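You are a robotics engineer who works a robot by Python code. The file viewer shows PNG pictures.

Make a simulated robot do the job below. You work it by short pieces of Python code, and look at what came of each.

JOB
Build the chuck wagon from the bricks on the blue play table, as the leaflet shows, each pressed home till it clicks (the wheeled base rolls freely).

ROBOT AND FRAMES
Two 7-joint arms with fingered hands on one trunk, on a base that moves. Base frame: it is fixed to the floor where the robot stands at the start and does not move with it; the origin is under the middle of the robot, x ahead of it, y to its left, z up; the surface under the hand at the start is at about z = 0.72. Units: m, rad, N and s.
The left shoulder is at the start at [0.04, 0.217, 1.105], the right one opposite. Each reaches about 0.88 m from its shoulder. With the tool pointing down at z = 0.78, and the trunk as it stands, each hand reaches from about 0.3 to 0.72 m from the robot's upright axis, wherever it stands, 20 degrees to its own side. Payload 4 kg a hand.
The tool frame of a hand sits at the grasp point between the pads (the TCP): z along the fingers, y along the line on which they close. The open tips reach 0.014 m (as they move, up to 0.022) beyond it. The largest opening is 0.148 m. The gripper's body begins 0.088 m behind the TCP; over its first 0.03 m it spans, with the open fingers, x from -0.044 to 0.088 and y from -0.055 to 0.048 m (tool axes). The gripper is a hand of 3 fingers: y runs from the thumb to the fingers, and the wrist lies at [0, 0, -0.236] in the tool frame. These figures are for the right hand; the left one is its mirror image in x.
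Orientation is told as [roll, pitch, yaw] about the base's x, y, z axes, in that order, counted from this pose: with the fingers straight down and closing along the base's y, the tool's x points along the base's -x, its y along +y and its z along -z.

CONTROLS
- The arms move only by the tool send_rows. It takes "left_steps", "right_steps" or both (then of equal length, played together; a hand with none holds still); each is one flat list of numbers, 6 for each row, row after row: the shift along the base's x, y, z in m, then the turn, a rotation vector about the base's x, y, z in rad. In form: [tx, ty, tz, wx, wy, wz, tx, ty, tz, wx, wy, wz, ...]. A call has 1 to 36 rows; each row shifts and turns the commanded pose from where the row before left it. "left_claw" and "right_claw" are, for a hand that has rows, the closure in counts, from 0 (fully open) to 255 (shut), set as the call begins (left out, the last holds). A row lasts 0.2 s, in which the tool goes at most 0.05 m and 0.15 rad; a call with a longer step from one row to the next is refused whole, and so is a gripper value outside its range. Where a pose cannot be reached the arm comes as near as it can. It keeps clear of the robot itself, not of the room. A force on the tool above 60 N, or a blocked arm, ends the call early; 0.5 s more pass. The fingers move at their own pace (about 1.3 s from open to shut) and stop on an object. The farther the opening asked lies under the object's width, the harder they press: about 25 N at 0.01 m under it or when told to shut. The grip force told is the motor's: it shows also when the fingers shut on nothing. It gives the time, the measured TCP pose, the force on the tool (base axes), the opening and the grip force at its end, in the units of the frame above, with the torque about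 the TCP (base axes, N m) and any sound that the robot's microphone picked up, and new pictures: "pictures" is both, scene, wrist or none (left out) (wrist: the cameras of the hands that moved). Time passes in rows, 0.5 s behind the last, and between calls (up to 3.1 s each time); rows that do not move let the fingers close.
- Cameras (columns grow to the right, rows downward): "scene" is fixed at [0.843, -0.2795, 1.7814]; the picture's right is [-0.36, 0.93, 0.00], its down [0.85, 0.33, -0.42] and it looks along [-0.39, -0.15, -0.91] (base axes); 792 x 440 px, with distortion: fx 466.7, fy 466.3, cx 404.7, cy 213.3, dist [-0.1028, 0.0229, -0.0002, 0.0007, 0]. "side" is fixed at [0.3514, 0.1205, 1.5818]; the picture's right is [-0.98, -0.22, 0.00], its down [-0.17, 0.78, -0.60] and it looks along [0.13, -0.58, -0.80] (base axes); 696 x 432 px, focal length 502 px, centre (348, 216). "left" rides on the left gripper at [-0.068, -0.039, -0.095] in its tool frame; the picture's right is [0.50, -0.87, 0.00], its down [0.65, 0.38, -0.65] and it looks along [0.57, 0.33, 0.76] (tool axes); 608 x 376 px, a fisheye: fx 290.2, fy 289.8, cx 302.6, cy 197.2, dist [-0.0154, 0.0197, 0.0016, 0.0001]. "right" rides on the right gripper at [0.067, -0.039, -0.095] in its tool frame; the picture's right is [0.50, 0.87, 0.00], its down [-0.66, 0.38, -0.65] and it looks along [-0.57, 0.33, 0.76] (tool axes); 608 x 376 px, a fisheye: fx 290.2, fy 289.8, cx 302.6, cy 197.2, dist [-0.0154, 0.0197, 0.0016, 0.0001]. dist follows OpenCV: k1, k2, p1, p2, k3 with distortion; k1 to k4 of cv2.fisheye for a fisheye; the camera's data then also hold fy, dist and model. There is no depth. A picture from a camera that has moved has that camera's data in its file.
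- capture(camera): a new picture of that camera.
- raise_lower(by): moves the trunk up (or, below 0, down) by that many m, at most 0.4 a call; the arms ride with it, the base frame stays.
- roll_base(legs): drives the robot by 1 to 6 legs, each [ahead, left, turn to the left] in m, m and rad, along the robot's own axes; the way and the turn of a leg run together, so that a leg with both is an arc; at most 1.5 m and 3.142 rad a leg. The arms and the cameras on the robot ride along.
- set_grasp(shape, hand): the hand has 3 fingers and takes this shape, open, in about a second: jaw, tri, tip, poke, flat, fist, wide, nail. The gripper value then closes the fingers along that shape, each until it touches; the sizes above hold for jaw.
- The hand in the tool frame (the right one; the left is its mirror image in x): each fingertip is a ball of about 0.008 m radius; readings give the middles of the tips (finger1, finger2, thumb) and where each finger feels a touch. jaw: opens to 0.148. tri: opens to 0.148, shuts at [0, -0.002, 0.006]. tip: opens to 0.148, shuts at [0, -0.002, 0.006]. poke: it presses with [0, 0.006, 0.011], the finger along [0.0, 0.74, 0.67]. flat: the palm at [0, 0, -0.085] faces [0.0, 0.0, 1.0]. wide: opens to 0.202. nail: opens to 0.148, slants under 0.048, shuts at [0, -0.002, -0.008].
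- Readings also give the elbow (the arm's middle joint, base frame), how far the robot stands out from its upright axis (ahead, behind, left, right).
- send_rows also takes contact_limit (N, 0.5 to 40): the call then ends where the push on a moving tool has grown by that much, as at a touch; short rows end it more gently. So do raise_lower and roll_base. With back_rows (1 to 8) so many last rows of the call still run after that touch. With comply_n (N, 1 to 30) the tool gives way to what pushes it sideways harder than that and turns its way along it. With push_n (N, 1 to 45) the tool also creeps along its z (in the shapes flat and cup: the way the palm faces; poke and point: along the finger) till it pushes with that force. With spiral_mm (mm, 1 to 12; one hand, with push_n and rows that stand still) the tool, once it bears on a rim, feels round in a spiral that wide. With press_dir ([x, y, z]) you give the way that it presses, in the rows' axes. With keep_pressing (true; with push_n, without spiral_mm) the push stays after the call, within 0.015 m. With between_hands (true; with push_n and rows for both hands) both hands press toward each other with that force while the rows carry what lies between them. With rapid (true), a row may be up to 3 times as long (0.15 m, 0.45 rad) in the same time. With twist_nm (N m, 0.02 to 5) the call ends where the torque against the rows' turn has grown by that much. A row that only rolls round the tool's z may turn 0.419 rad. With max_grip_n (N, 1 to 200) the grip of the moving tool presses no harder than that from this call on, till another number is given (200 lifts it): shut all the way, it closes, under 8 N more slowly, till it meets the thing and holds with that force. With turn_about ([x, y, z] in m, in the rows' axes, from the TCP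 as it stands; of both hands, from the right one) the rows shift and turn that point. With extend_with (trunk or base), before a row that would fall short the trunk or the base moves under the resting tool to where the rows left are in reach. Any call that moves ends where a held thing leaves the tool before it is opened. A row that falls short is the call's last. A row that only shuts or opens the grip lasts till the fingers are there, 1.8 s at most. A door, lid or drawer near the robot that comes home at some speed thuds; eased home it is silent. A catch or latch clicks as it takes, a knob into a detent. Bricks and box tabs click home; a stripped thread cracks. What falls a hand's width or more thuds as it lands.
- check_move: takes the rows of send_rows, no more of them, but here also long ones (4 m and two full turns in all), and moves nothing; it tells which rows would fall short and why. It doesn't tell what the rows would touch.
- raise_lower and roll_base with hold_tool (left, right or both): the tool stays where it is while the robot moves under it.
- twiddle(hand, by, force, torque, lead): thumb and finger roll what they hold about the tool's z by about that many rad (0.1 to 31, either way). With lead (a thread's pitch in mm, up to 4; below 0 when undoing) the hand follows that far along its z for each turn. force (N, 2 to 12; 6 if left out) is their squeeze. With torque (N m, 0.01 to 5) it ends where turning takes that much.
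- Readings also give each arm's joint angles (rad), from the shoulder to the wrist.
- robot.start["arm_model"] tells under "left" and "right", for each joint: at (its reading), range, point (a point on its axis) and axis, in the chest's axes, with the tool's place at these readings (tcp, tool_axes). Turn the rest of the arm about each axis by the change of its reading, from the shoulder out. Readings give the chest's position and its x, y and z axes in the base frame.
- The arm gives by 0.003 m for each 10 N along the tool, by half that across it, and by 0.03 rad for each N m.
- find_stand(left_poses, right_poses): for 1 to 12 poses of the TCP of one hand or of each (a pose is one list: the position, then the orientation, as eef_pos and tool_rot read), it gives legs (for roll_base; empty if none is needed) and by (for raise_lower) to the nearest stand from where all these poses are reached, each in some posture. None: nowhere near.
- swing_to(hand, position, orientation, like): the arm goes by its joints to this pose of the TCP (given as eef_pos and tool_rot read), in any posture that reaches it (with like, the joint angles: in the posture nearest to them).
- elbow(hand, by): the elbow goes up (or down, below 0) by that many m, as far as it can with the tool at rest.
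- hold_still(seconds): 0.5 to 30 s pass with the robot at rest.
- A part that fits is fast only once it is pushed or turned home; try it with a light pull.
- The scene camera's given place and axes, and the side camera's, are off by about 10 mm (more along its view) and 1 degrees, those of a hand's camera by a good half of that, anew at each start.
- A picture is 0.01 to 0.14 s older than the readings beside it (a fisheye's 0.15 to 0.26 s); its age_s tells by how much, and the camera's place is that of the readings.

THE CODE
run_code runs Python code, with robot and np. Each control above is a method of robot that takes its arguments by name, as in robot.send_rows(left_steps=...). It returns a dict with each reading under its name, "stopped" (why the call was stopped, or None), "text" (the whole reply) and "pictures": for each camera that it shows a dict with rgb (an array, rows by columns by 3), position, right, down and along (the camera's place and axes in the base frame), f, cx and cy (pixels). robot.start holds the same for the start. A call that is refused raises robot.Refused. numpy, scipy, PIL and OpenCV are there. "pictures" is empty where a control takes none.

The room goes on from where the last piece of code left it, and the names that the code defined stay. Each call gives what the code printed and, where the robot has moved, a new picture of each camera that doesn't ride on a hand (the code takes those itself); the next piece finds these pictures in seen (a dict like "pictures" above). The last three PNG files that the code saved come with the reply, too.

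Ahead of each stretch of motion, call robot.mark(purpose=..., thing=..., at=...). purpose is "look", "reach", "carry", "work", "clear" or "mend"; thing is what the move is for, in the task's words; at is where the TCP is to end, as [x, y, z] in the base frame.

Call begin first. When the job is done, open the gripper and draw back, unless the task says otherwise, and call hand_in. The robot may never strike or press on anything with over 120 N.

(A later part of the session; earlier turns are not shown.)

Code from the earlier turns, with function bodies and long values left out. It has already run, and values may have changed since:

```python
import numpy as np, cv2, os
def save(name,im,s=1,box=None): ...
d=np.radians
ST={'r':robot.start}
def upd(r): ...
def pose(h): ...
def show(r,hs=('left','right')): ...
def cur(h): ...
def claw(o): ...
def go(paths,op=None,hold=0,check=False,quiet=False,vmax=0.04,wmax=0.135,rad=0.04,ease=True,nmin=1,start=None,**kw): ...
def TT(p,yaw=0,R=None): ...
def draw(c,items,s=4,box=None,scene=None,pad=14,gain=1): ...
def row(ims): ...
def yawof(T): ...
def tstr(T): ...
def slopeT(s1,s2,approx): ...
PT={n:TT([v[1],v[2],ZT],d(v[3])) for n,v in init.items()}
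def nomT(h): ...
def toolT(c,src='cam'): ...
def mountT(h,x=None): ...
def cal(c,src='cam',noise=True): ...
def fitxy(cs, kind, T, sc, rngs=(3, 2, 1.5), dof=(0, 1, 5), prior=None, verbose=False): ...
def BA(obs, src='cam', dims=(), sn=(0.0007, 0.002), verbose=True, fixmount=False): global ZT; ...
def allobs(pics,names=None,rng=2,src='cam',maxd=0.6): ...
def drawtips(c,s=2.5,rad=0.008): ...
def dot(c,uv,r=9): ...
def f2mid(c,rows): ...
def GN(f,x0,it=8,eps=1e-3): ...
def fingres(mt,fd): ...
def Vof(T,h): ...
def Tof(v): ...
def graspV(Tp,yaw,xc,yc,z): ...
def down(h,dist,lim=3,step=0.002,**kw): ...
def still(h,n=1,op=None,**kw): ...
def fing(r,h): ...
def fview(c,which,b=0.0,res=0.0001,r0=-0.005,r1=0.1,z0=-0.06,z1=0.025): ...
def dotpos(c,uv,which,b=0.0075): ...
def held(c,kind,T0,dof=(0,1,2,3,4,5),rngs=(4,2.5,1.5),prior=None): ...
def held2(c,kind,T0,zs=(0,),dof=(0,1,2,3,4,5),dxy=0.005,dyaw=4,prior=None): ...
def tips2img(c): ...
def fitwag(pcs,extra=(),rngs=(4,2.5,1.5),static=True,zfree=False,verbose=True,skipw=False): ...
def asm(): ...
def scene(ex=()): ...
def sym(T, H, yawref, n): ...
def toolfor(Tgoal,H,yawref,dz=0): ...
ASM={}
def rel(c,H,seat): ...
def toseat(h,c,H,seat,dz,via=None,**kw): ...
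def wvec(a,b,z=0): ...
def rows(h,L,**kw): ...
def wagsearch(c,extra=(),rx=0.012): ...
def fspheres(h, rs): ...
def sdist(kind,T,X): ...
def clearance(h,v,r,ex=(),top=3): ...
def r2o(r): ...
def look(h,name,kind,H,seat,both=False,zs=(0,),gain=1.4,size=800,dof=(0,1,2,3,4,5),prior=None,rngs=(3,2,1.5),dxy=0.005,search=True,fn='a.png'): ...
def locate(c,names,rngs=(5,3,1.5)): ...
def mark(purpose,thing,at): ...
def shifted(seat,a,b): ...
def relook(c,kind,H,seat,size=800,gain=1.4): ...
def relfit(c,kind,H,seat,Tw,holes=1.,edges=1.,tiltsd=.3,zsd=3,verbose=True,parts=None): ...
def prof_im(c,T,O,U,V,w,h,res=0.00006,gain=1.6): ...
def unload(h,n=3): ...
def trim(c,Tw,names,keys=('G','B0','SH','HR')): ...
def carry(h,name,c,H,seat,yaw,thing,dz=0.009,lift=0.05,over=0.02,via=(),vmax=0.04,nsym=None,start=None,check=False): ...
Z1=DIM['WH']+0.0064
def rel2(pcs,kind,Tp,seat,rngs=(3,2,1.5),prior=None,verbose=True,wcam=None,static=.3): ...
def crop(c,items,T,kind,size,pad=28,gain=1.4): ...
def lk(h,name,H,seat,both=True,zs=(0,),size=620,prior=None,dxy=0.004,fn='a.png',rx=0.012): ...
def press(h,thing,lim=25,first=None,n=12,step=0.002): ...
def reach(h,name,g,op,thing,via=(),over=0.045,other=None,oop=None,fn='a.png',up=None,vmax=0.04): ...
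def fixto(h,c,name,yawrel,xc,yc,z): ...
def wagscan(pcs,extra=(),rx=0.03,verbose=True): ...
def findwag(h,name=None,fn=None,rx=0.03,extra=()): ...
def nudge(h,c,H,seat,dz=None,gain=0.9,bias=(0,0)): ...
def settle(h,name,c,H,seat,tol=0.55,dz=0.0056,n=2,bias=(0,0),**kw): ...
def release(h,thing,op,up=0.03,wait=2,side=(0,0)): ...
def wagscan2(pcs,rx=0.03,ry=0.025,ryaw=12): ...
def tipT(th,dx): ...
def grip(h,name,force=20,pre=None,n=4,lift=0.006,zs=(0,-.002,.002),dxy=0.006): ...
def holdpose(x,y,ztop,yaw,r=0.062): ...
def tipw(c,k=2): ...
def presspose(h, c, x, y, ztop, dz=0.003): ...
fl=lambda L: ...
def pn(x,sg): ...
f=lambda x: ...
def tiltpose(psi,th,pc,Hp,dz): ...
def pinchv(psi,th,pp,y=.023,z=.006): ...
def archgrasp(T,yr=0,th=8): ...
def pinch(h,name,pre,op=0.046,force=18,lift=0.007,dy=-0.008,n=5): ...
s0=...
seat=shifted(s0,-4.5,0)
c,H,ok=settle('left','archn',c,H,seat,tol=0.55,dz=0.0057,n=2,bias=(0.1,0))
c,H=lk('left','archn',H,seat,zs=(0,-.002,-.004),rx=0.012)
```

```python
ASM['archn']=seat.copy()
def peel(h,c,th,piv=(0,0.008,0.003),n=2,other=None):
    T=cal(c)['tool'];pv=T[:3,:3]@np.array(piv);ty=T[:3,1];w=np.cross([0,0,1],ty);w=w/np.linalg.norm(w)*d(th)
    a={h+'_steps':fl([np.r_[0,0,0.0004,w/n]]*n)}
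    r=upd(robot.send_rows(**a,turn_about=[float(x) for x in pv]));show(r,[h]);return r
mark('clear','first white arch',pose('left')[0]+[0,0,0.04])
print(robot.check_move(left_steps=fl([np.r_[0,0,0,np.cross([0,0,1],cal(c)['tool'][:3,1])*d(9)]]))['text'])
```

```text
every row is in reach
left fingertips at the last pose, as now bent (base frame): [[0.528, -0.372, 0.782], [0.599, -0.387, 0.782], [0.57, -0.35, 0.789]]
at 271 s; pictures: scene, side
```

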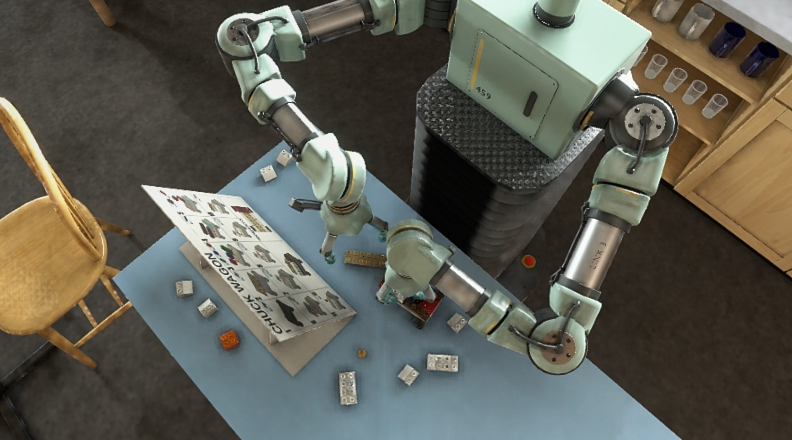

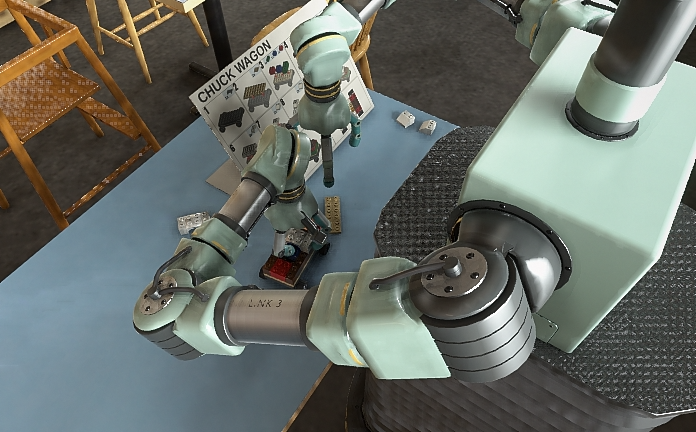

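```python
def peel(h,c,th,piv=(0,0.008,0.003),n=2,back=0.0):
    T=cal(c)['tool'];pv=T[:3,:3]@np.array(piv);ty=T[:3,1].copy();ty[2]=0;w=np.cross([0,0,1],ty);w=w/np.linalg.norm(w)*d(th)
    a={h+'_steps':fl([np.r_[np.array([0,0,0.0003])-ty*back/n,w/n]]*n)}
    r=upd(robot.send_rows(**a,turn_about=[float(x) for x in pv]));show(r,[h]);return r
r=peel('left',c,9,back=0.006,n=3)
r=rows('left',[[0,0,0.002],[0,0,0.004],[0,0,0.01],[0,0,0.015],[0,0,0.015]],left_claw=claw(0.090));fing(r,'left')
cw=findwag('right',fn='a.png',rx=0.03)
```

```text
t=273.7 stopped=None
  left p [ 0.5663 -0.3676  0.7897] rot [ -9.7  -0.1 169.1] F [-3.1, 1.4, 5.8] open 0.0546 gf 18.0 q [ 1.18  0.33 -1.55  1.86 -2.69  2.16  2.54]
t=275.3 stopped=None
  left p [ 0.5668 -0.3668  0.8331] rot [ -9.7  -0.1 169.1] F [-0.2, 0.4, -1.0] open 0.09 gf 0.1 q [ 1.26  0.33 -1.52  1.92 -2.63  2.24  2.54]
{'left_fingertips': [[-0.0465, 0.0266, 0.0055], [0.0465, 0.0263, 0.0062], [0.0001, -0.0531, 0.0053]]}
 scan -5 mm score 7623 next 5960 at 1 median 5075
wagon [ 565.2 -366.   719. ] yaw 77.8 tilt [0. 0.] moved [ 1.04  0.65 -0.42 -0.01] sd [0.33 0.45 0.16] n 837/867 med 0.33 nz [-0.   0.8 -0.5 -1.  -0.9 -0.3]
at 275 s; pictures: scene, side, a.png
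```

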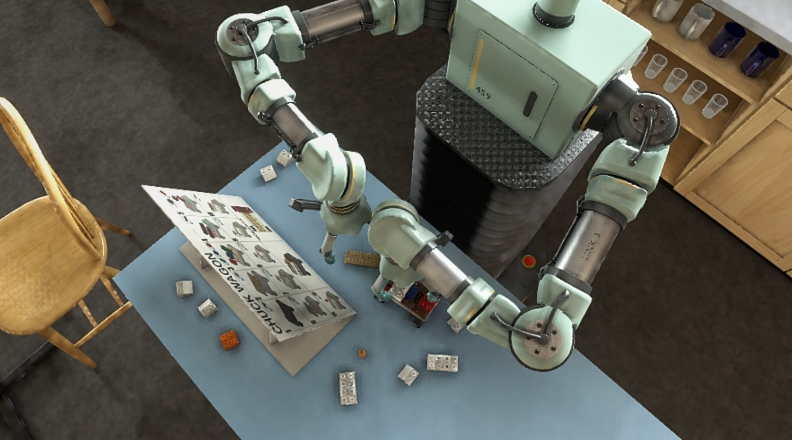

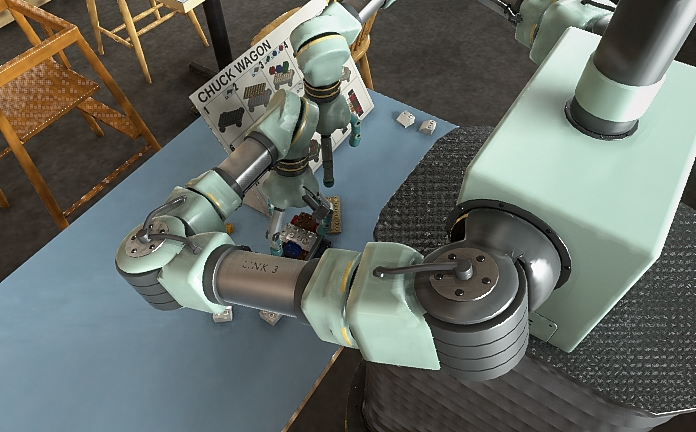

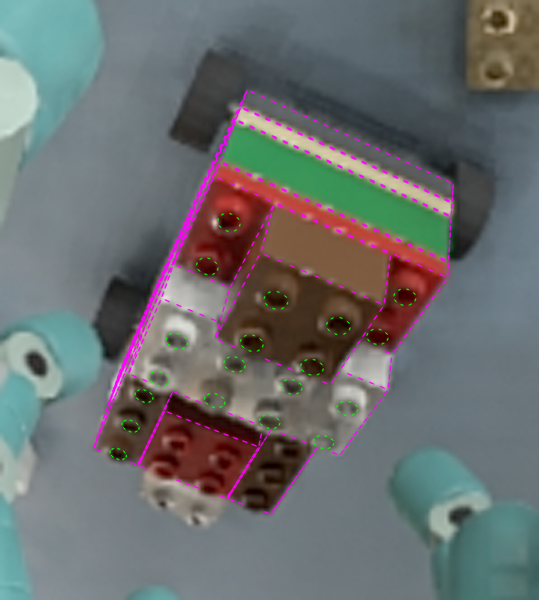

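```python
g,ps=archgrasp(PT['archm'],0,16)
c0=cur('left');go({'left':[c0+[0.01,0.02,0.005,0,0,0],g+[0,0,.05,0,0,0],g]},check=True)
c=reach('left','archm',g,0.090,'second white arch',via=[c0+[0.01,0.02,0.005,0,0,0]],over=0.05)
def archpre(c,name,yr,th):
    g,ps=archgrasp(PT[name],yr,th);s=Vof(cal(c)['tool'],c['hand']);return np.r_[g[:3]-s[:3],0,0,(g[3]-s[3]+np.pi)%(2*np.pi)-np.pi]
pre=archpre(c,'archm',0,16);print(pre)
save('b.png',draw(cal(c),scene(),2,(60,20,550,330)))
if np.linalg.norm(pre[:3])<0.005: c,H=pinch('left','archm',pre,dy=-0.012)
```

```text
11 rows: every row is in reach
left fingertips at the last pose, as now bent (base frame): [[0.652, -0.2, 0.734], [0.683, -0.287, 0.735], [0.74, -0.219, 0.757]]
clear [(17.6, 'sb', 'f2'), (31.6, 'wagon', 'f2'), (37.7, 'sa', 'f1')] [(8.2, 'archm', 'f2')]
t=278.0 stopped=None
  left p [ 0.69   -0.2352  0.7489] rot [-15.8   0.2 108.9] F [0.3, 0.3, 0.3] open 0.09 gf 0.1 q [ 1.3   0.72 -1.86  1.93 -2.68  1.6   1.61]
   miss mm [-0.2  1.3  3. ] deg [-0.03 -0.31  0.15]
nz [-1.3 -0.3 -3.4 -0.7 -1.7 -0.3]
archm moved [-0. -0.] 0.0 139 156 0.2 | in tool [ 3.1 25.5 26.4] yaw 180.0 tilt [  0.1 -15.6]
[ 0.00203514 -0.00258541 -0.00544897  0.          0.          0.00042163]
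at 278 s; pictures: scene, side, a.png, b.png
```

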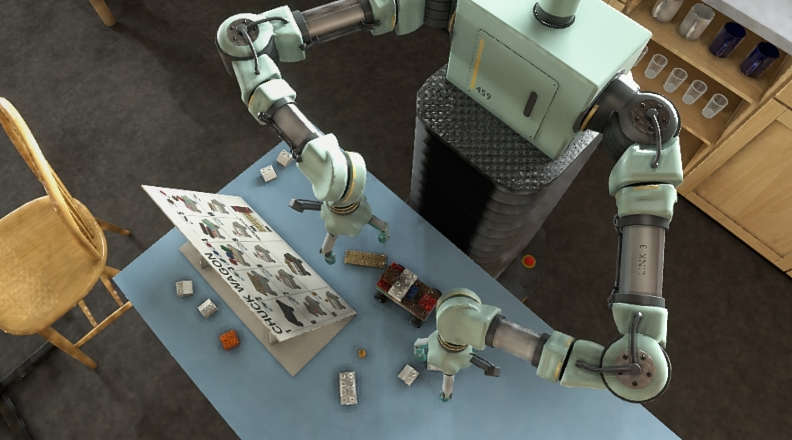

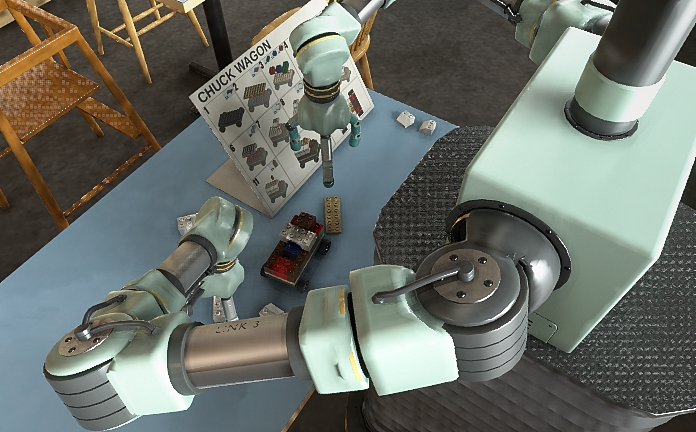

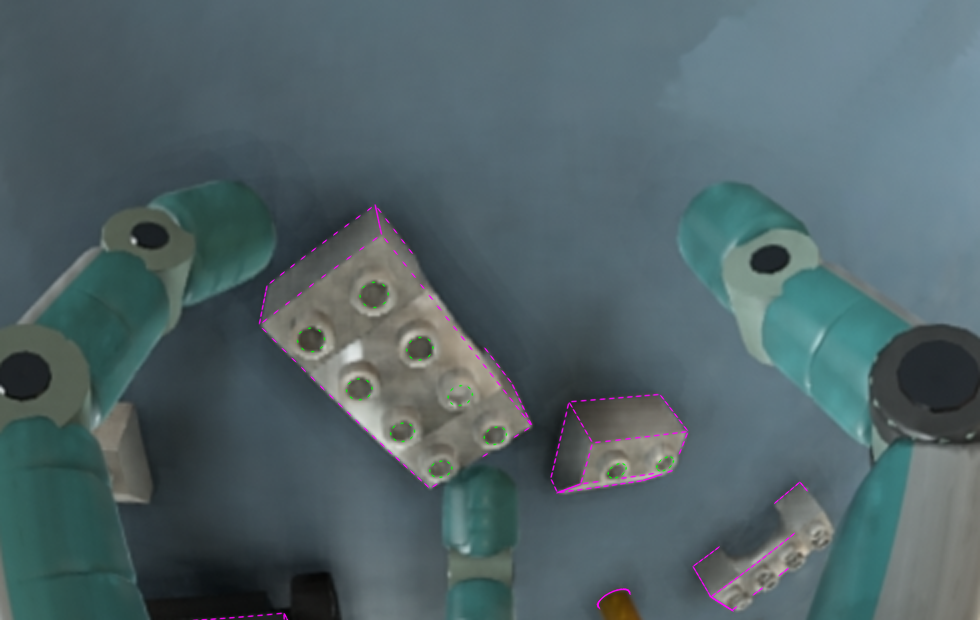

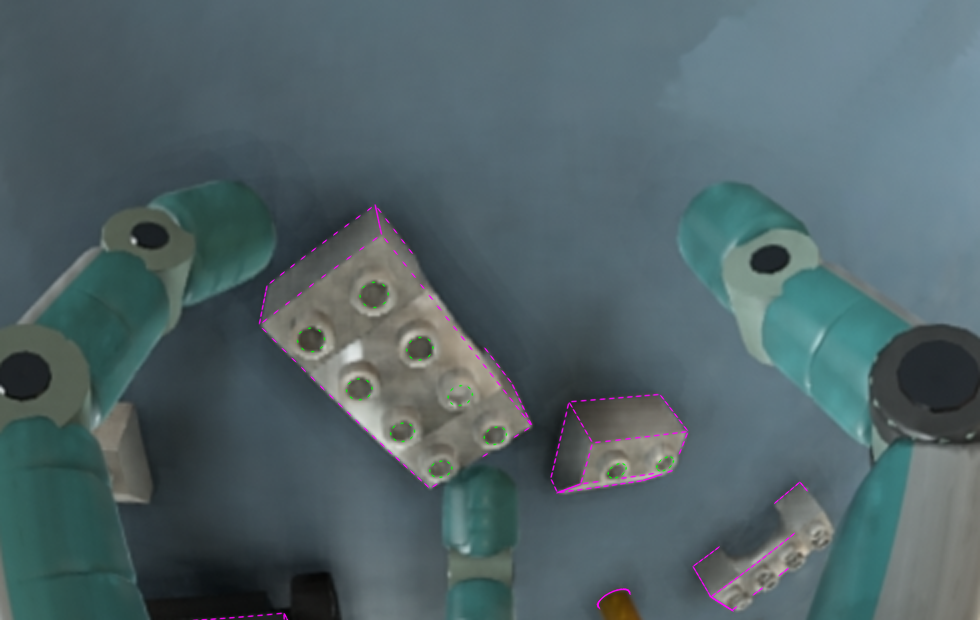

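```python
pre[2]+=0.0008
r=rows('left',[pre*0.8])
c,H=pinch('left','archm',pre*0.2,dy=-0.012,n=4)
if ST['r']['left_gripper_force']>12 and abs(np.degrees(H[1,2])+8)<8:
    cw=findwag('right',rx=0.012)
    s0=carry('left','archm',c,H,shifted(TT([.016,0,Z1+.0192],np.pi/2),4.5,0),168,'second white arch',dz=0.0085,lift=0.07,over=0.025)
    seat=shifted(s0,-4.5,0)
    c,H=lk('left','archm',H,seat,rx=0.005,fn='b.png')
```

```text
t=278.6 stopped=None
  left p [ 0.6906 -0.2358  0.7435] rot [-15.8   0.2 108.9] F [-0.1, -0.3, -0.4] open 0.09 gf 0.1 q [ 1.29  0.71 -1.86  1.91 -2.69  1.6   1.62]
t=280.0 stopped=None
  left p [ 0.6907 -0.2362  0.7431] rot [-15.8   0.3 108.9] F [-0.2, 0.3, 0.3] open 0.055 gf 18.7 q [ 1.29  0.71 -1.86  1.91 -2.69  1.6   1.62]
{'left_fingertips': [[-0.0362, 0.011, 0.0052], [0.0371, 0.0112, 0.0038], [-0.0001, -0.0218, 0.0003]], 'left_touch': [[-0.032, 0.0113, 0.0046], [0.0325, 0.0106, 0.004], None]}
t=280.8 stopped=None
  left p [ 0.6928 -0.2371  0.7506] rot [-15.8   0.3 109. ] F [-0.1, -0.1, -0.7] open 0.0548 gf 17.8 q [ 1.3   0.71 -1.86  1.92 -2.68  1.61  1.61]
{'left_fingertips': [[-0.0362, 0.011, 0.0052], [0.0371, 0.0112, 0.0038], [-0.0001, -0.0218, 0.0003]], 'left_touch': [[-0.0326, 0.0108, 0.0053], [0.0323, 0.0109, 0.0041], None]}
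in hand [ 0.2  9.8 16.8] yaw 179.6 tilt [ 0.  -8.5] {'n': 134, 'tot': 141, 'med': 0.23, 'sd': array([0.15, 0.06, 0.2 , 0.22, 0.22, 0.1 ])}
 scan 0 mm score 7700 next 5748 at 6 median 5593
wagon [ 565.1 -366.   719. ] yaw 77.8 tilt [0. 0.] moved [ 0.45  1.11  0.03 -0.01] sd [0.33 0.45 0.16] n 827/867 med 0.33 nz [ 0.3  1.  -0.4  0.2 -0.5 -0.2]
t=286.1 stopped=None
  left p [ 0.5708 -0.3398  0.804 ] rot [ -8.5  -0.1 167.4] F [-0.7, 0.6, 0.1] open 0.0548 gf 17.5 q [ 1.22  0.42 -1.58  1.96 -2.63  2.11  2.56]
   miss mm [ 0.  -0.9  1.2] deg [-0.1   0.02  0.1 ]
{'left_fingertips': [[-0.0362, 0.011, 0.0052], [0.0369, 0.0098, 0.0044], [-0.0001, -0.0218, 0.0003]], 'left_touch': [[-0.0319, 0.0108, 0.0043], [0.0318, 0.0105, 0.004], None]}
 wagon [ 564.9 -366.   719. ] yaw 77.9 tilt [0. 0.] moved [-0.   0.2]
 OFF [4.29 1.75 7.66] yaw 0.37 tilt [-0.5 -0.2] sd [0.09 0.08 0.12 0.28 0.19 0.13] fit [(130, 140, 0.2), (92, 104, 0.29)]
 in hand [ 0.4  9.9 17. ] yaw 179.3 tilt [-0.1 -8.4]
at 287 s; pictures: scene, side, a.png, b.png
```

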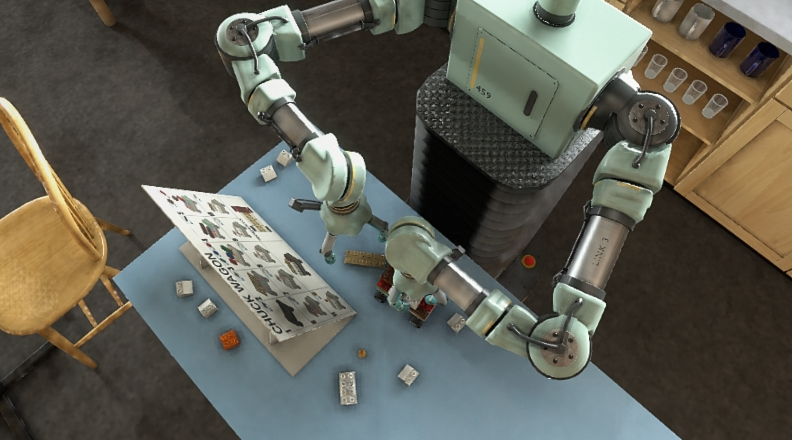

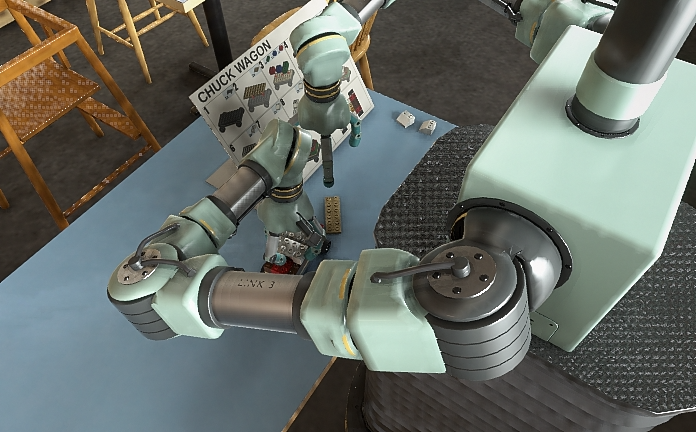

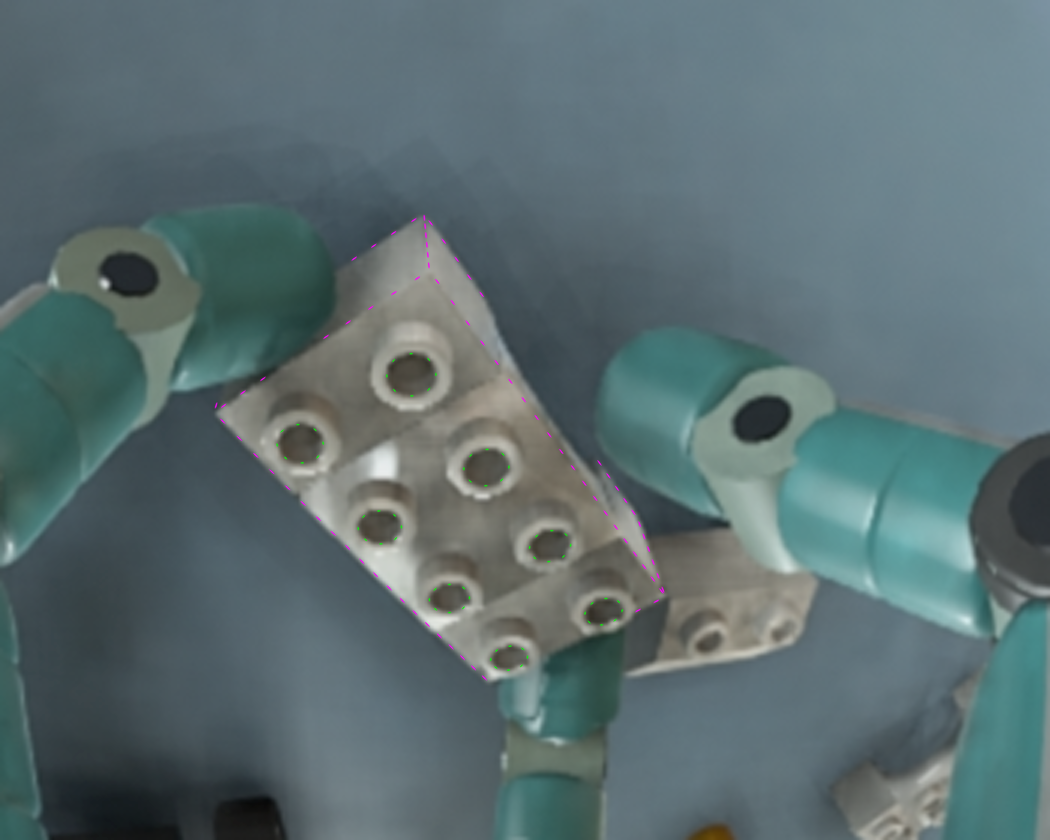

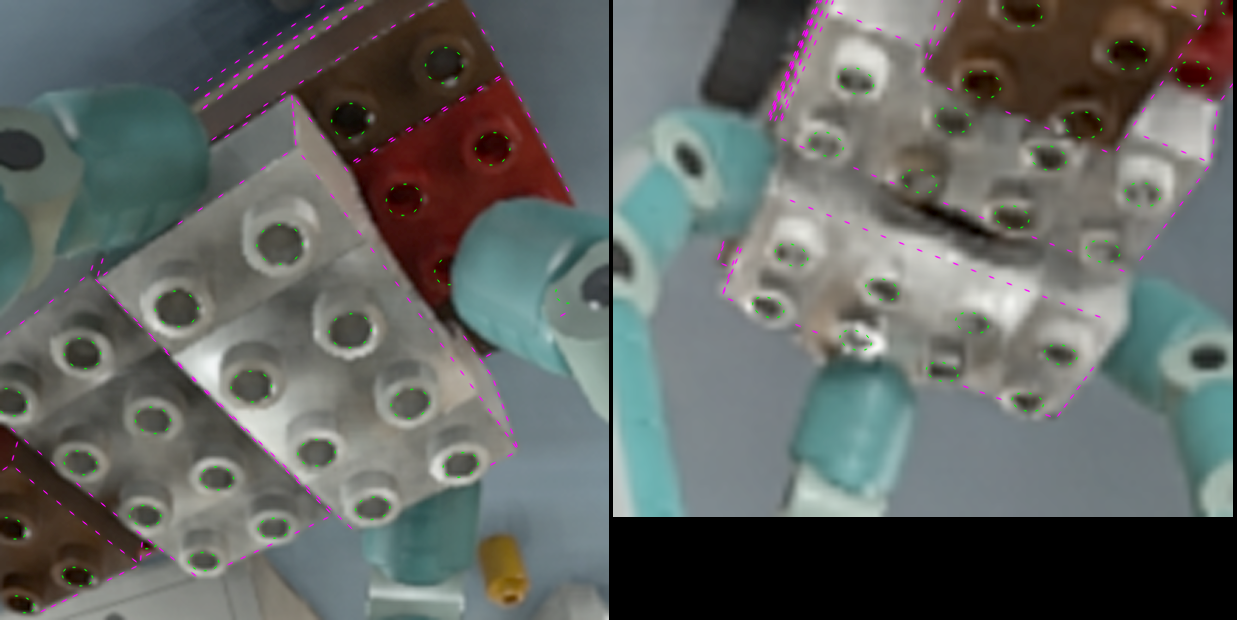

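```python
c,H,ok=settle('left','archm',c,H,seat,tol=0.55,dz=0.0057,n=2,bias=(0.1,0));print(ok)
if ok:
    r=press('left','second white arch',27,n=13)
    c,H=lk('left','archm',H,seat,zs=(0,-.003,-.006),rx=0.012)
```

```text
t=289.7 stopped=None
  left p [ 0.572  -0.3452  0.8005] rot [ -8.7  -0.3 166.8] F [0.5, 0.8, 0.1] open 0.0548 gf 17.8 q [ 1.22  0.4  -1.58  1.94 -2.63  2.1   2.55]
 wagon [ 565.1 -366.1  719. ] yaw 77.8 tilt [0. 0.] moved [-0.  -0.2]
 OFF [ 0.02 -0.26  5.86] yaw -0.13 tilt [-0.6 -0.2] sd [0.09 0.08 0.11 0.27 0.19 0.12] fit [(129, 142, 0.2), (105, 109, 0.25)]
 in hand [ 0.5 10.  17.1] yaw 179.3 tilt [-0.2 -8.3]
True
t=294.1 stopped=stopped in row 13 (left hand): the force on the tool changed by as much as was asked; the commanded pose now lies on the row's line, as far along as the tool got heard=click
  left p [ 0.5711 -0.3464  0.7902] rot [ -8.5  -0.3 166.8] F [-0.3, -0.5, 7.5] open 0.054 gf 18.0 q [ 1.2   0.4  -1.58  1.92 -2.64  2.08  2.55]
  >> ['heard: click']
{'left_fingertips': [[-0.0377, 0.0077, 0.0023], [0.0354, 0.0064, 0.0032], [-0.0007, -0.0218, 0.0013]], 'left_touch': [[-0.0323, 0.0082, 0.0036], [0.0315, 0.007, 0.0035], None]}
 wagon [ 565.3 -364.5  719. ] yaw 77.9 tilt [0. 0.] moved [1.6 0.1]
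 OFF [0.19 0.03 0.03] yaw 0.08 tilt [-0.3  0.2] sd [0.09 0.07 0.11 0.26 0.19 0.13] fit [(128, 142, 0.2), (103, 105, 0.36)]
 in hand [-0.1  6.1 13.5] yaw 179.0 tilt [-0.5 -8.3]
at 295 s; pictures: scene, side, a.png
```

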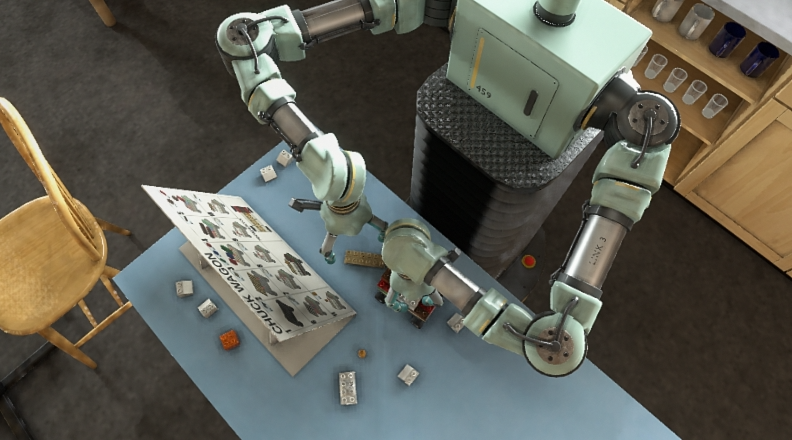

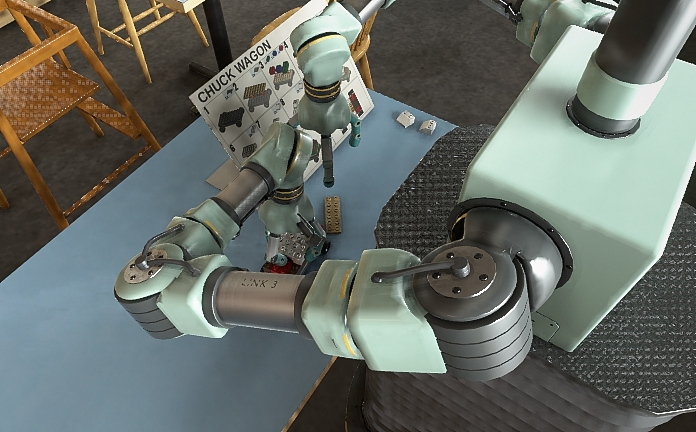

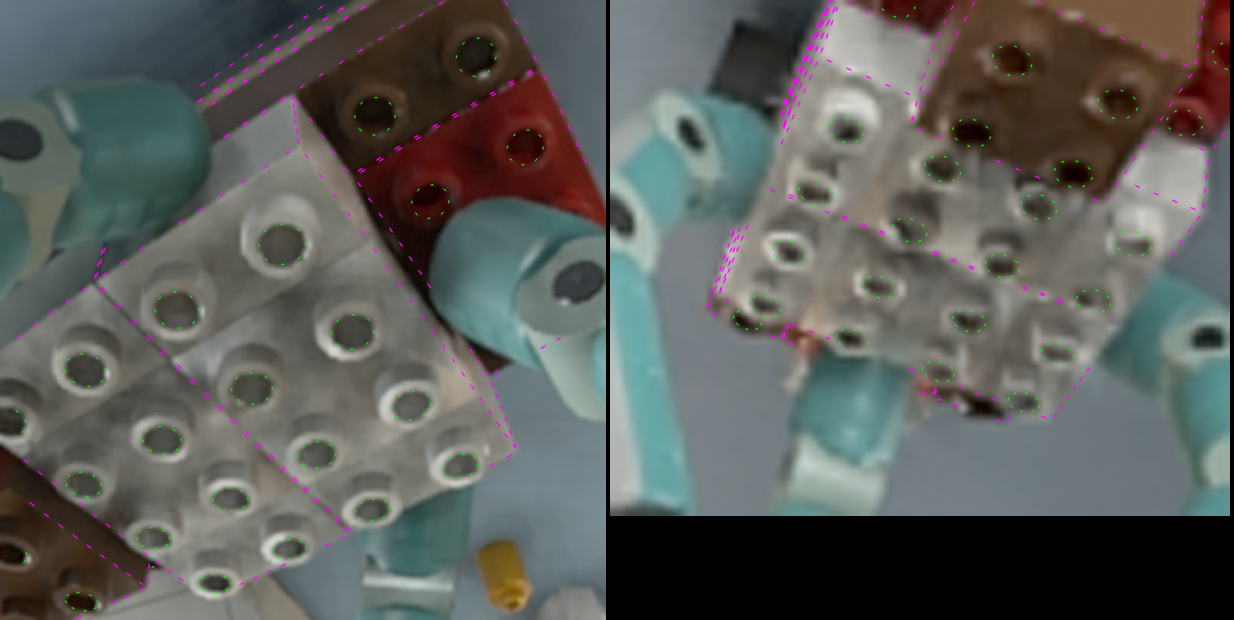

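```python
ASM['archm']=seat.copy()
mark('clear','second white arch',pose('left')[0]+[0,0,0.045])
r=peel('left',c,4,back=0.005,n=2)
r=rows('left',[[0,0,0.002],[0,0,0.004],[0,0,0.01],[0,0,0.015],[0,0,0.015]],left_claw=claw(0.090));fing(r,'left')
cw=findwag('right',fn='a.png',rx=0.03)
def archgrasp(T,yr=0,th=8,off=0.002):
    ps=np.degrees(yawof(T))+yr;e=np.array([np.cos(d(ps+90)),np.sin(d(ps+90)),0])
    return pinchv(ps,th,T[:3,3]+e*off+[0,0,0.0155]),ps
c0=cur('left')
for yr,th in((180,0),(180,6),(0,8)):
    g,ps=archgrasp(PT['archf'],yr,th,0.006);print(ps,th,np.round(g,3),clearance('left',g,0.053,['archf']))
    go({'left':[c0+[0.02,0.0,0.005,0,0,0],g+[0,0,.05,0,0,0],g]},check=True)
print(r['left joints allow a turn about the tool\'s z of'])
```

```text
t=296.1 stopped=None
  left p [ 0.5736 -0.3414  0.7908] rot [-12.4  -0.1 166.8] F [-0.2, 0.1, 8.1] open 0.0536 gf 18.0 q [ 1.23  0.37 -1.63  1.9  -2.64  2.13  2.54]
t=297.7 stopped=None
  left p [ 0.5736 -0.339   0.8326] rot [-12.8  -0.4 166.9] F [-0.4, 0.4, -0.1] open 0.0907 gf 0.1 q [ 1.31  0.38 -1.6   1.95 -2.58  2.2   2.53]
{'left_fingertips': [[-0.0472, 0.0273, 0.0057], [0.046, 0.0271, 0.006], [-0.0008, -0.0525, 0.0062]]}
 scan -8 mm score 7697 next 5667 at -2 median 5005
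wagon [ 563.7 -372.6  719. ] yaw 77.9 tilt [0. 0.] moved [-0.31  1.4   0.01 -0.01] sd [0.32 0.44 0.16] n 902/928 med 0.32 nz [ 0.5  1.3 -0.2  1.   0.7 -0.3]
209.27236974139936 0 [ 0.79  -0.392  0.74   3.652  0.     0.   ] [(23.5, 'sb', 'th'), (32.4, 'cone', 'f1'), (126.5, 'wagon', 'th')]
9 rows: every row is in reach
left fingertips at the last pose, as now bent (base frame): [[0.762, -0.439, 0.735], [0.843, -0.393, 0.735], [0.763, -0.346, 0.735]]
209.27236974139936 6 [ 0.791 -0.392  0.743  3.652  0.091  0.051] [(24.8, 'sb', 'th'), (33.2, 'cone', 'f1'), (129.7, 'wagon', 'th')]
9 rows: every row is in reach
left fingertips at the last pose, as now bent (base frame): [[0.762, -0.438, 0.735], [0.843, -0.393, 0.735], [0.764, -0.346, 0.743]]
29.27236974139936 8 [ 0.806 -0.42   0.744  0.511 -0.122 -0.068] [(3.4, 'cone', 'f2'), (79.0, 'sb', 'f2'), (122.8, 'wagon', 'f2')]
21 rows: every row is in reach
left fingertips at the last pose, as now bent (base frame): [[0.834, -0.375, 0.734], [0.753, -0.421, 0.735], [0.832, -0.467, 0.746]]
[5.934, -0.698]
at 298 s; pictures: scene, side, a.png
```

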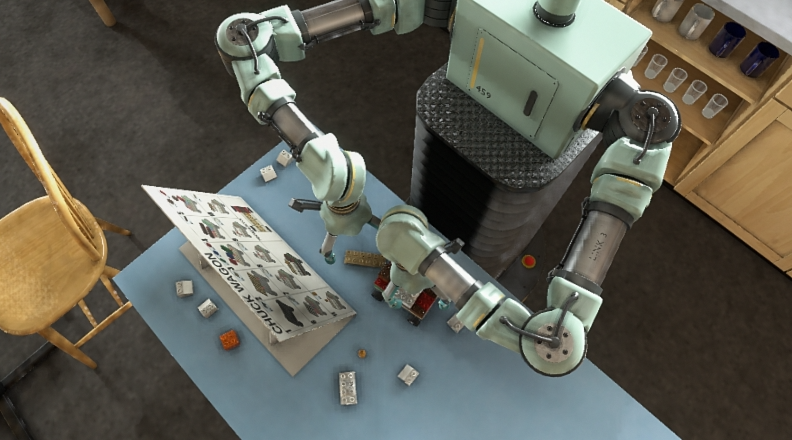

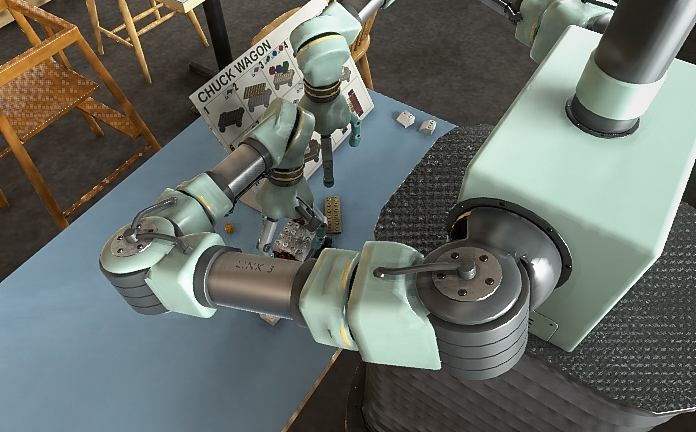

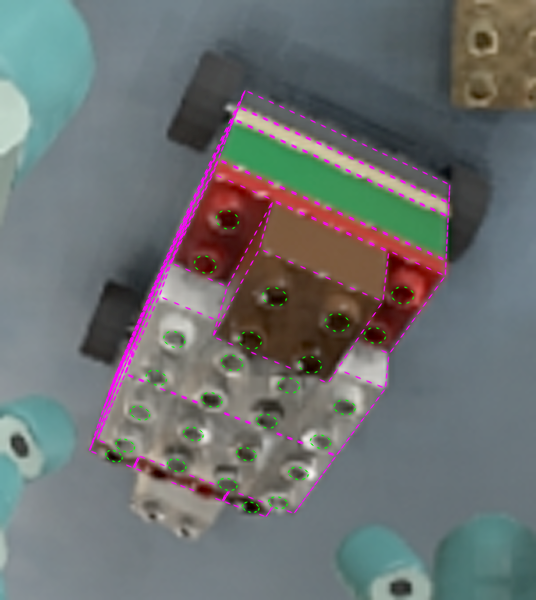

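```python
g,ps=archgrasp(PT['archf'],180,6,0.006)
c=reach('left','archf',g,0.090,'third white arch',via=[c0+[0.02,0.005,0.005,0,0,0]],over=0.05)
def archpre(c,name,yr,th,off):
    g,ps=archgrasp(PT[name],yr,th,off);s=Vof(cal(c)['tool'],c['hand']);return np.r_[g[:3]-s[:3],0,0,(g[3]-s[3]+np.pi)%(2*np.pi)-np.pi]
pre=archpre(c,'archf',180,6,0.006);print(pre)
```

```text
clear [(24.8, 'sb', 'th'), (33.2, 'cone', 'f1'), (129.7, 'wagon', 'th')] [(8.2, 'archf', 'f1')]
t=300.8 stopped=None
  left p [ 0.7901 -0.3939  0.7439] rot [  -5.9    0.2 -150.7] F [-0.1, 0.1, 0.3] open 0.0907 gf 0.0 q [ 1.2   0.08 -1.34  0.59 -2.51  1.77  2.42]
   miss mm [-0.4 -1.7  1. ] deg [ 0.05 -0.   -0.19]
nz [-0.4 -2.  -0.1  2.2 -2.1 -0.3]
archf moved [ 0.  -0.2] -0.8 143 154 0.23 | in tool [ 2.9 19.5 22. ] yaw 0.9 tilt [ 0. -6.]
[ 0.003224    0.00082078 -0.00007635  0.          0.         -0.01554399]
at 301 s; pictures: scene, side, a.png
```

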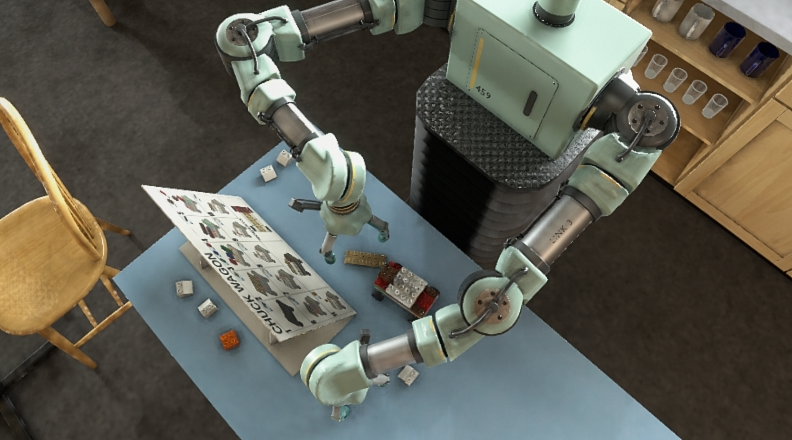

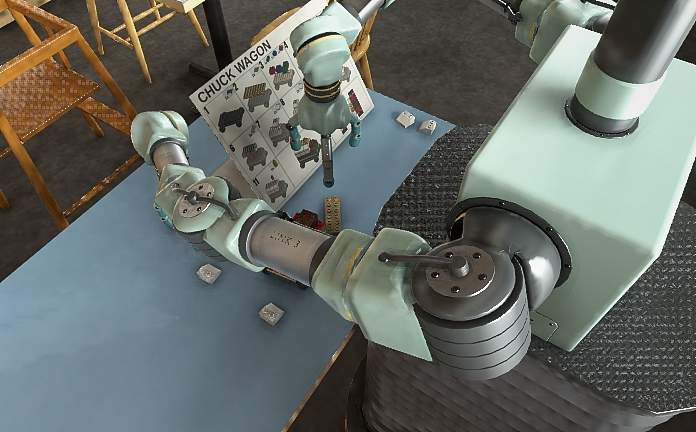

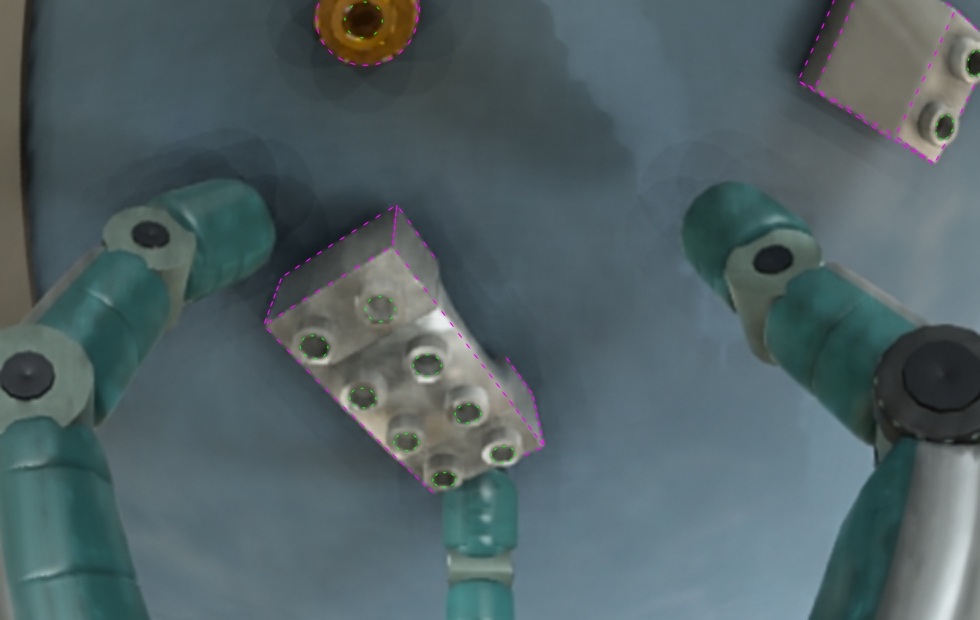

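```python
r=rows('left',[pre*0.8])
c,H=pinch('left','archf',pre*0.2,op=0.052,dy=-0.011,n=4)
if ST['r']['left_gripper_force']>10 and abs(np.degrees(H[1,2]))<8:
    s0=carry('left','archf',c,H,shifted(TT([.048,0,Z1+.0192],np.pi/2),4.5,0),168,'third white arch',dz=0.0085,lift=0.07,over=0.025)
    seat=shifted(s0,-4.5,0)
    c,H=lk('left','archf',H,seat,rx=0.005,fn='b.png')
    print([np.round(tipw(c,k),1) for k in range(3)])
```

```text
t=301.5 stopped=None
  left p [ 0.7937 -0.3923  0.743 ] rot [  -6.     0.1 -151.1] F [0.2, -0.3, 0.3] open 0.0907 gf 0.1 q [ 1.2   0.07 -1.34  0.55 -2.51  1.76  2.39]
t=303.0 stopped=None
  left p [ 0.7926 -0.3903  0.7441] rot [  -6.1    0.  -151.5] F [-0.3, -0.4, 0.9] open 0.0573 gf 10.8 q [ 1.21  0.07 -1.34  0.55 -2.51  1.76  2.38]
{'left_fingertips': [[-0.0373, 0.0125, 0.006], [0.0368, 0.0108, 0.0053], [-0.0009, -0.0268, 0.0034]], 'left_touch': [[-0.0315, 0.0122, 0.0045], [0.0314, 0.0119, 0.0049], None]}
t=304.0 stopped=None
  left p [ 0.7922 -0.3914  0.7503] rot [  -6.1    0.  -151.5] F [0.0, 0.5, -0.8] open 0.0565 gf 12.2 q [ 1.21  0.08 -1.34  0.59 -2.51  1.78  2.39]
{'left_fingertips': [[-0.0372, 0.0126, 0.0053], [0.0374, 0.0127, 0.0048], [0.0002, -0.0263, 0.0024]], 'left_touch': [[-0.0322, 0.0126, 0.0041], [0.0301, 0.0129, 0.0048], None]}
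in hand [-0.1  7.4 19.9] yaw -0.4 tilt [ 0.3 -0.5] {'n': 134, 'tot': 141, 'med': 0.21, 'sd': array([0.13, 0.08, 0.19, 0.22, 0.2 , 0.11])}
t=307.3 stopped=None
  left p [ 0.5763 -0.3141  0.8055] rot [ -0.5   0.6 167.8] F [-0.6, 0.0, -0.1] open 0.0573 gf 13.7 q [ 1.18  0.58 -1.52  2.09 -2.58  1.94  2.6 ]
   miss mm [0.1 0.1 0.7] deg [ 0.32 -0.08 -0.3 ]
{'left_fingertips': [[-0.0372, 0.0126, 0.0053], [0.0374, 0.0127, 0.0048], [-0.0003, -0.0279, 0.0029]], 'left_touch': [[-0.0328, 0.0133, 0.005], [0.0321, 0.0134, 0.0046], None]}
 wagon [ 564. -373.  719.] yaw 77.7 tilt [0. 0.] moved [-0.3 -0.4]
 OFF [5.83 1.89 9.23] yaw 0.60 tilt [0.1 0. ] sd [0.14 0.11 0.16 0.26 0.22 0.15] fit [(128, 142, 0.18), (36, 42, 0.2)]
 in hand [ 0.   7.9 20. ] yaw -0.5 tilt [ 0.5 -0.6]
[array([49. , 39.3, 80.8]), array([ 49. , -35.3,  82. ]), array([89.5,  2.4, 83.9])]
at 307 s; pictures: scene, side, a.png, b.png
```

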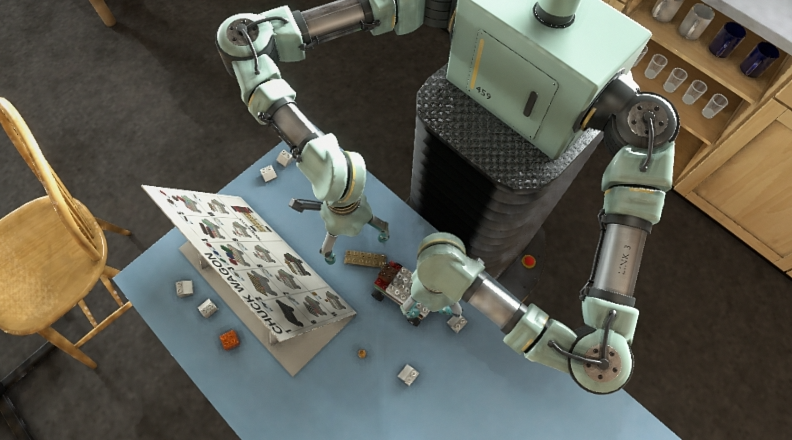

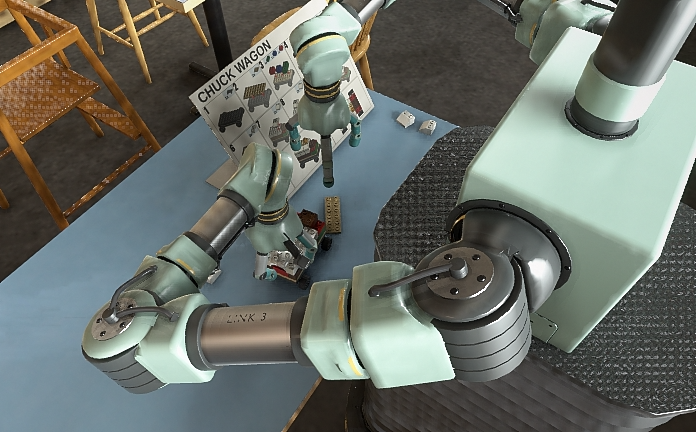

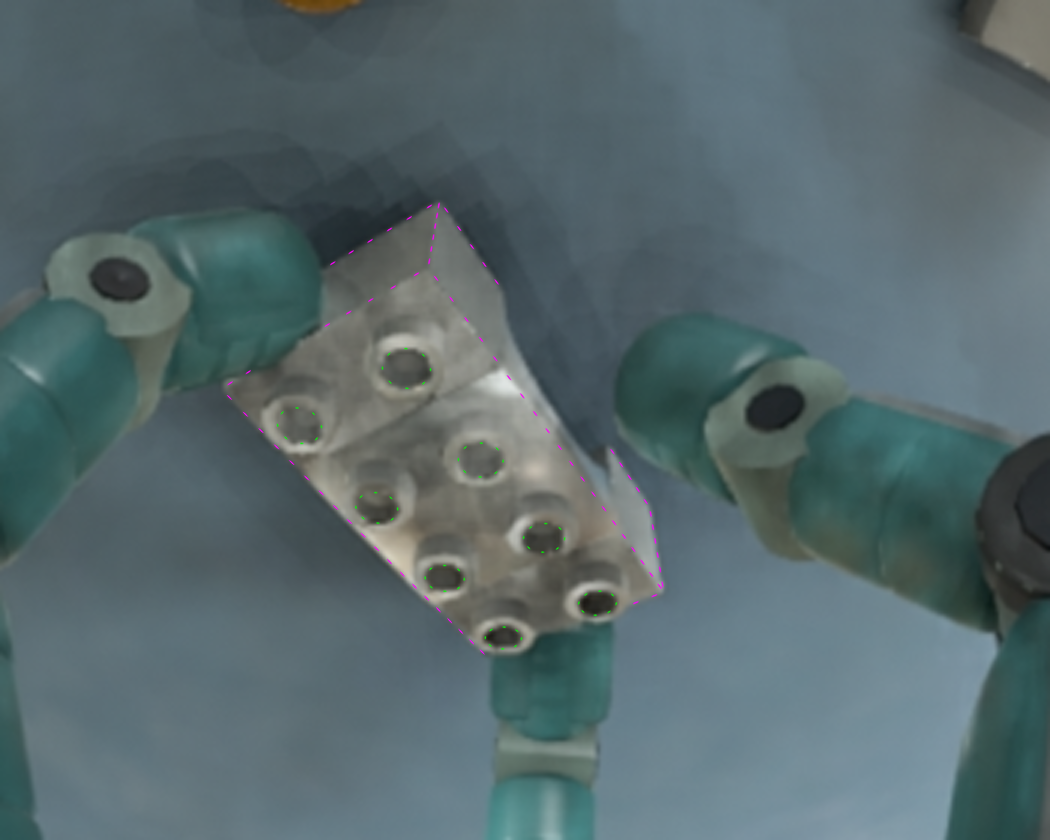

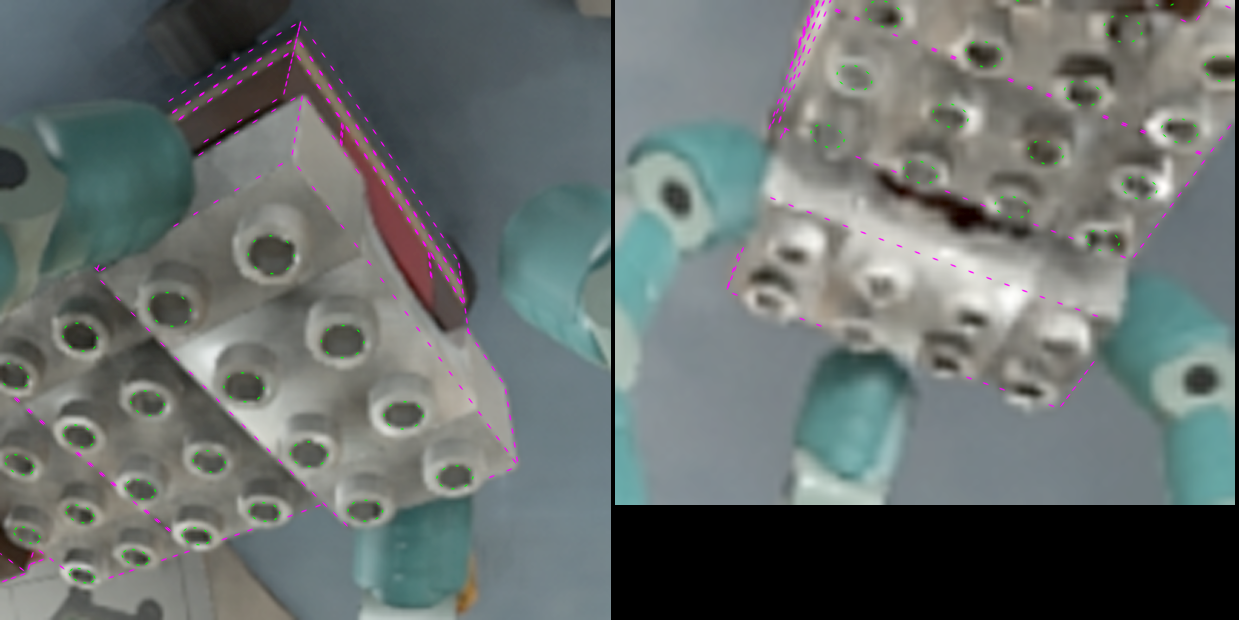

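```python
r=rows('left',[nudge('left',c,H,seat,0.0062,bias=(-0.8,0)),[0,0,0]],left_claw=claw(0.047),max_grip_n=18)
c,H=lk('left','archf',H,seat,rx=0.006)
c,H,ok=settle('left','archf',c,H,seat,tol=0.55,dz=0.0057,n=2,bias=(0.1,0));print(ok,[np.round(tipw(c,k),1) for k in range(3)])
```

```text
t=308.1 stopped=None
  left p [ 0.5778 -0.32    0.8025] rot [ -0.5   0.5 167.1] F [-1.0, 0.0, -0.1] open 0.0552 gf 18.1 q [ 1.18  0.57 -1.53  2.07 -2.58  1.93  2.59]
 wagon [ 563.6 -372.7  719. ] yaw 77.9 tilt [0. 0.] moved [0.2 0.5]
 OFF [ 1.3  -0.52  5.88] yaw 0.40 tilt [-0.8  0.2] sd [0.13 0.11 0.16 0.26 0.22 0.16] fit [(123, 139, 0.17), (37, 46, 0.15)]
 in hand [ 0.1  6.5 19.9] yaw -1.2 tilt [0.3 0.4]
t=311.6 stopped=None
  left p [ 0.5778 -0.3205  0.8023] rot [ -0.3   0.4 166.6] F [0.3, 0.4, -0.5] open 0.0551 gf 18.3 q [ 1.18  0.56 -1.53  2.06 -2.58  1.93  2.58]
 wagon [ 563.9 -372.8  719. ] yaw 77.8 tilt [0. 0.] moved [-0.1 -0.4]
 OFF [ 0.61 -0.67  5.44] yaw -0.02 tilt [-0.7  0.2] sd [0.14 0.11 0.16 0.28 0.22 0.16] fit [(125, 139, 0.21), (38, 46, 0.35)]
 in hand [ 0.2  6.5 20. ] yaw -1.3 tilt [0.1 0.3]
t=315.0 stopped=None
  left p [ 0.5759 -0.3221  0.8024] rot [ -0.3   0.4 166.4] F [-0.4, 0.1, -0.1] open 0.0551 gf 18.1 q [ 1.18  0.56 -1.53  2.07 -2.58  1.93  2.58]
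 wagon [ 563.7 -373.2  719. ] yaw 77.8 tilt [0. 0.] moved [-0.4  0.1]
 OFF [0.03 0.1  6.32] yaw -0.18 tilt [-0.8  0. ] sd [0.13 0.11 0.16 0.28 0.21 0.16] fit [(128, 138, 0.21), (36, 41, 0.22)]
 in hand [-0.   6.3 19.8] yaw -1.2 tilt [0.3 0.4]
True [array([42.8, 36. , 78.6]), array([ 42.5, -36.3,  78.6]), array([77. , -0.3, 83.1])]
at 316 s; pictures: scene, side, a.png
```

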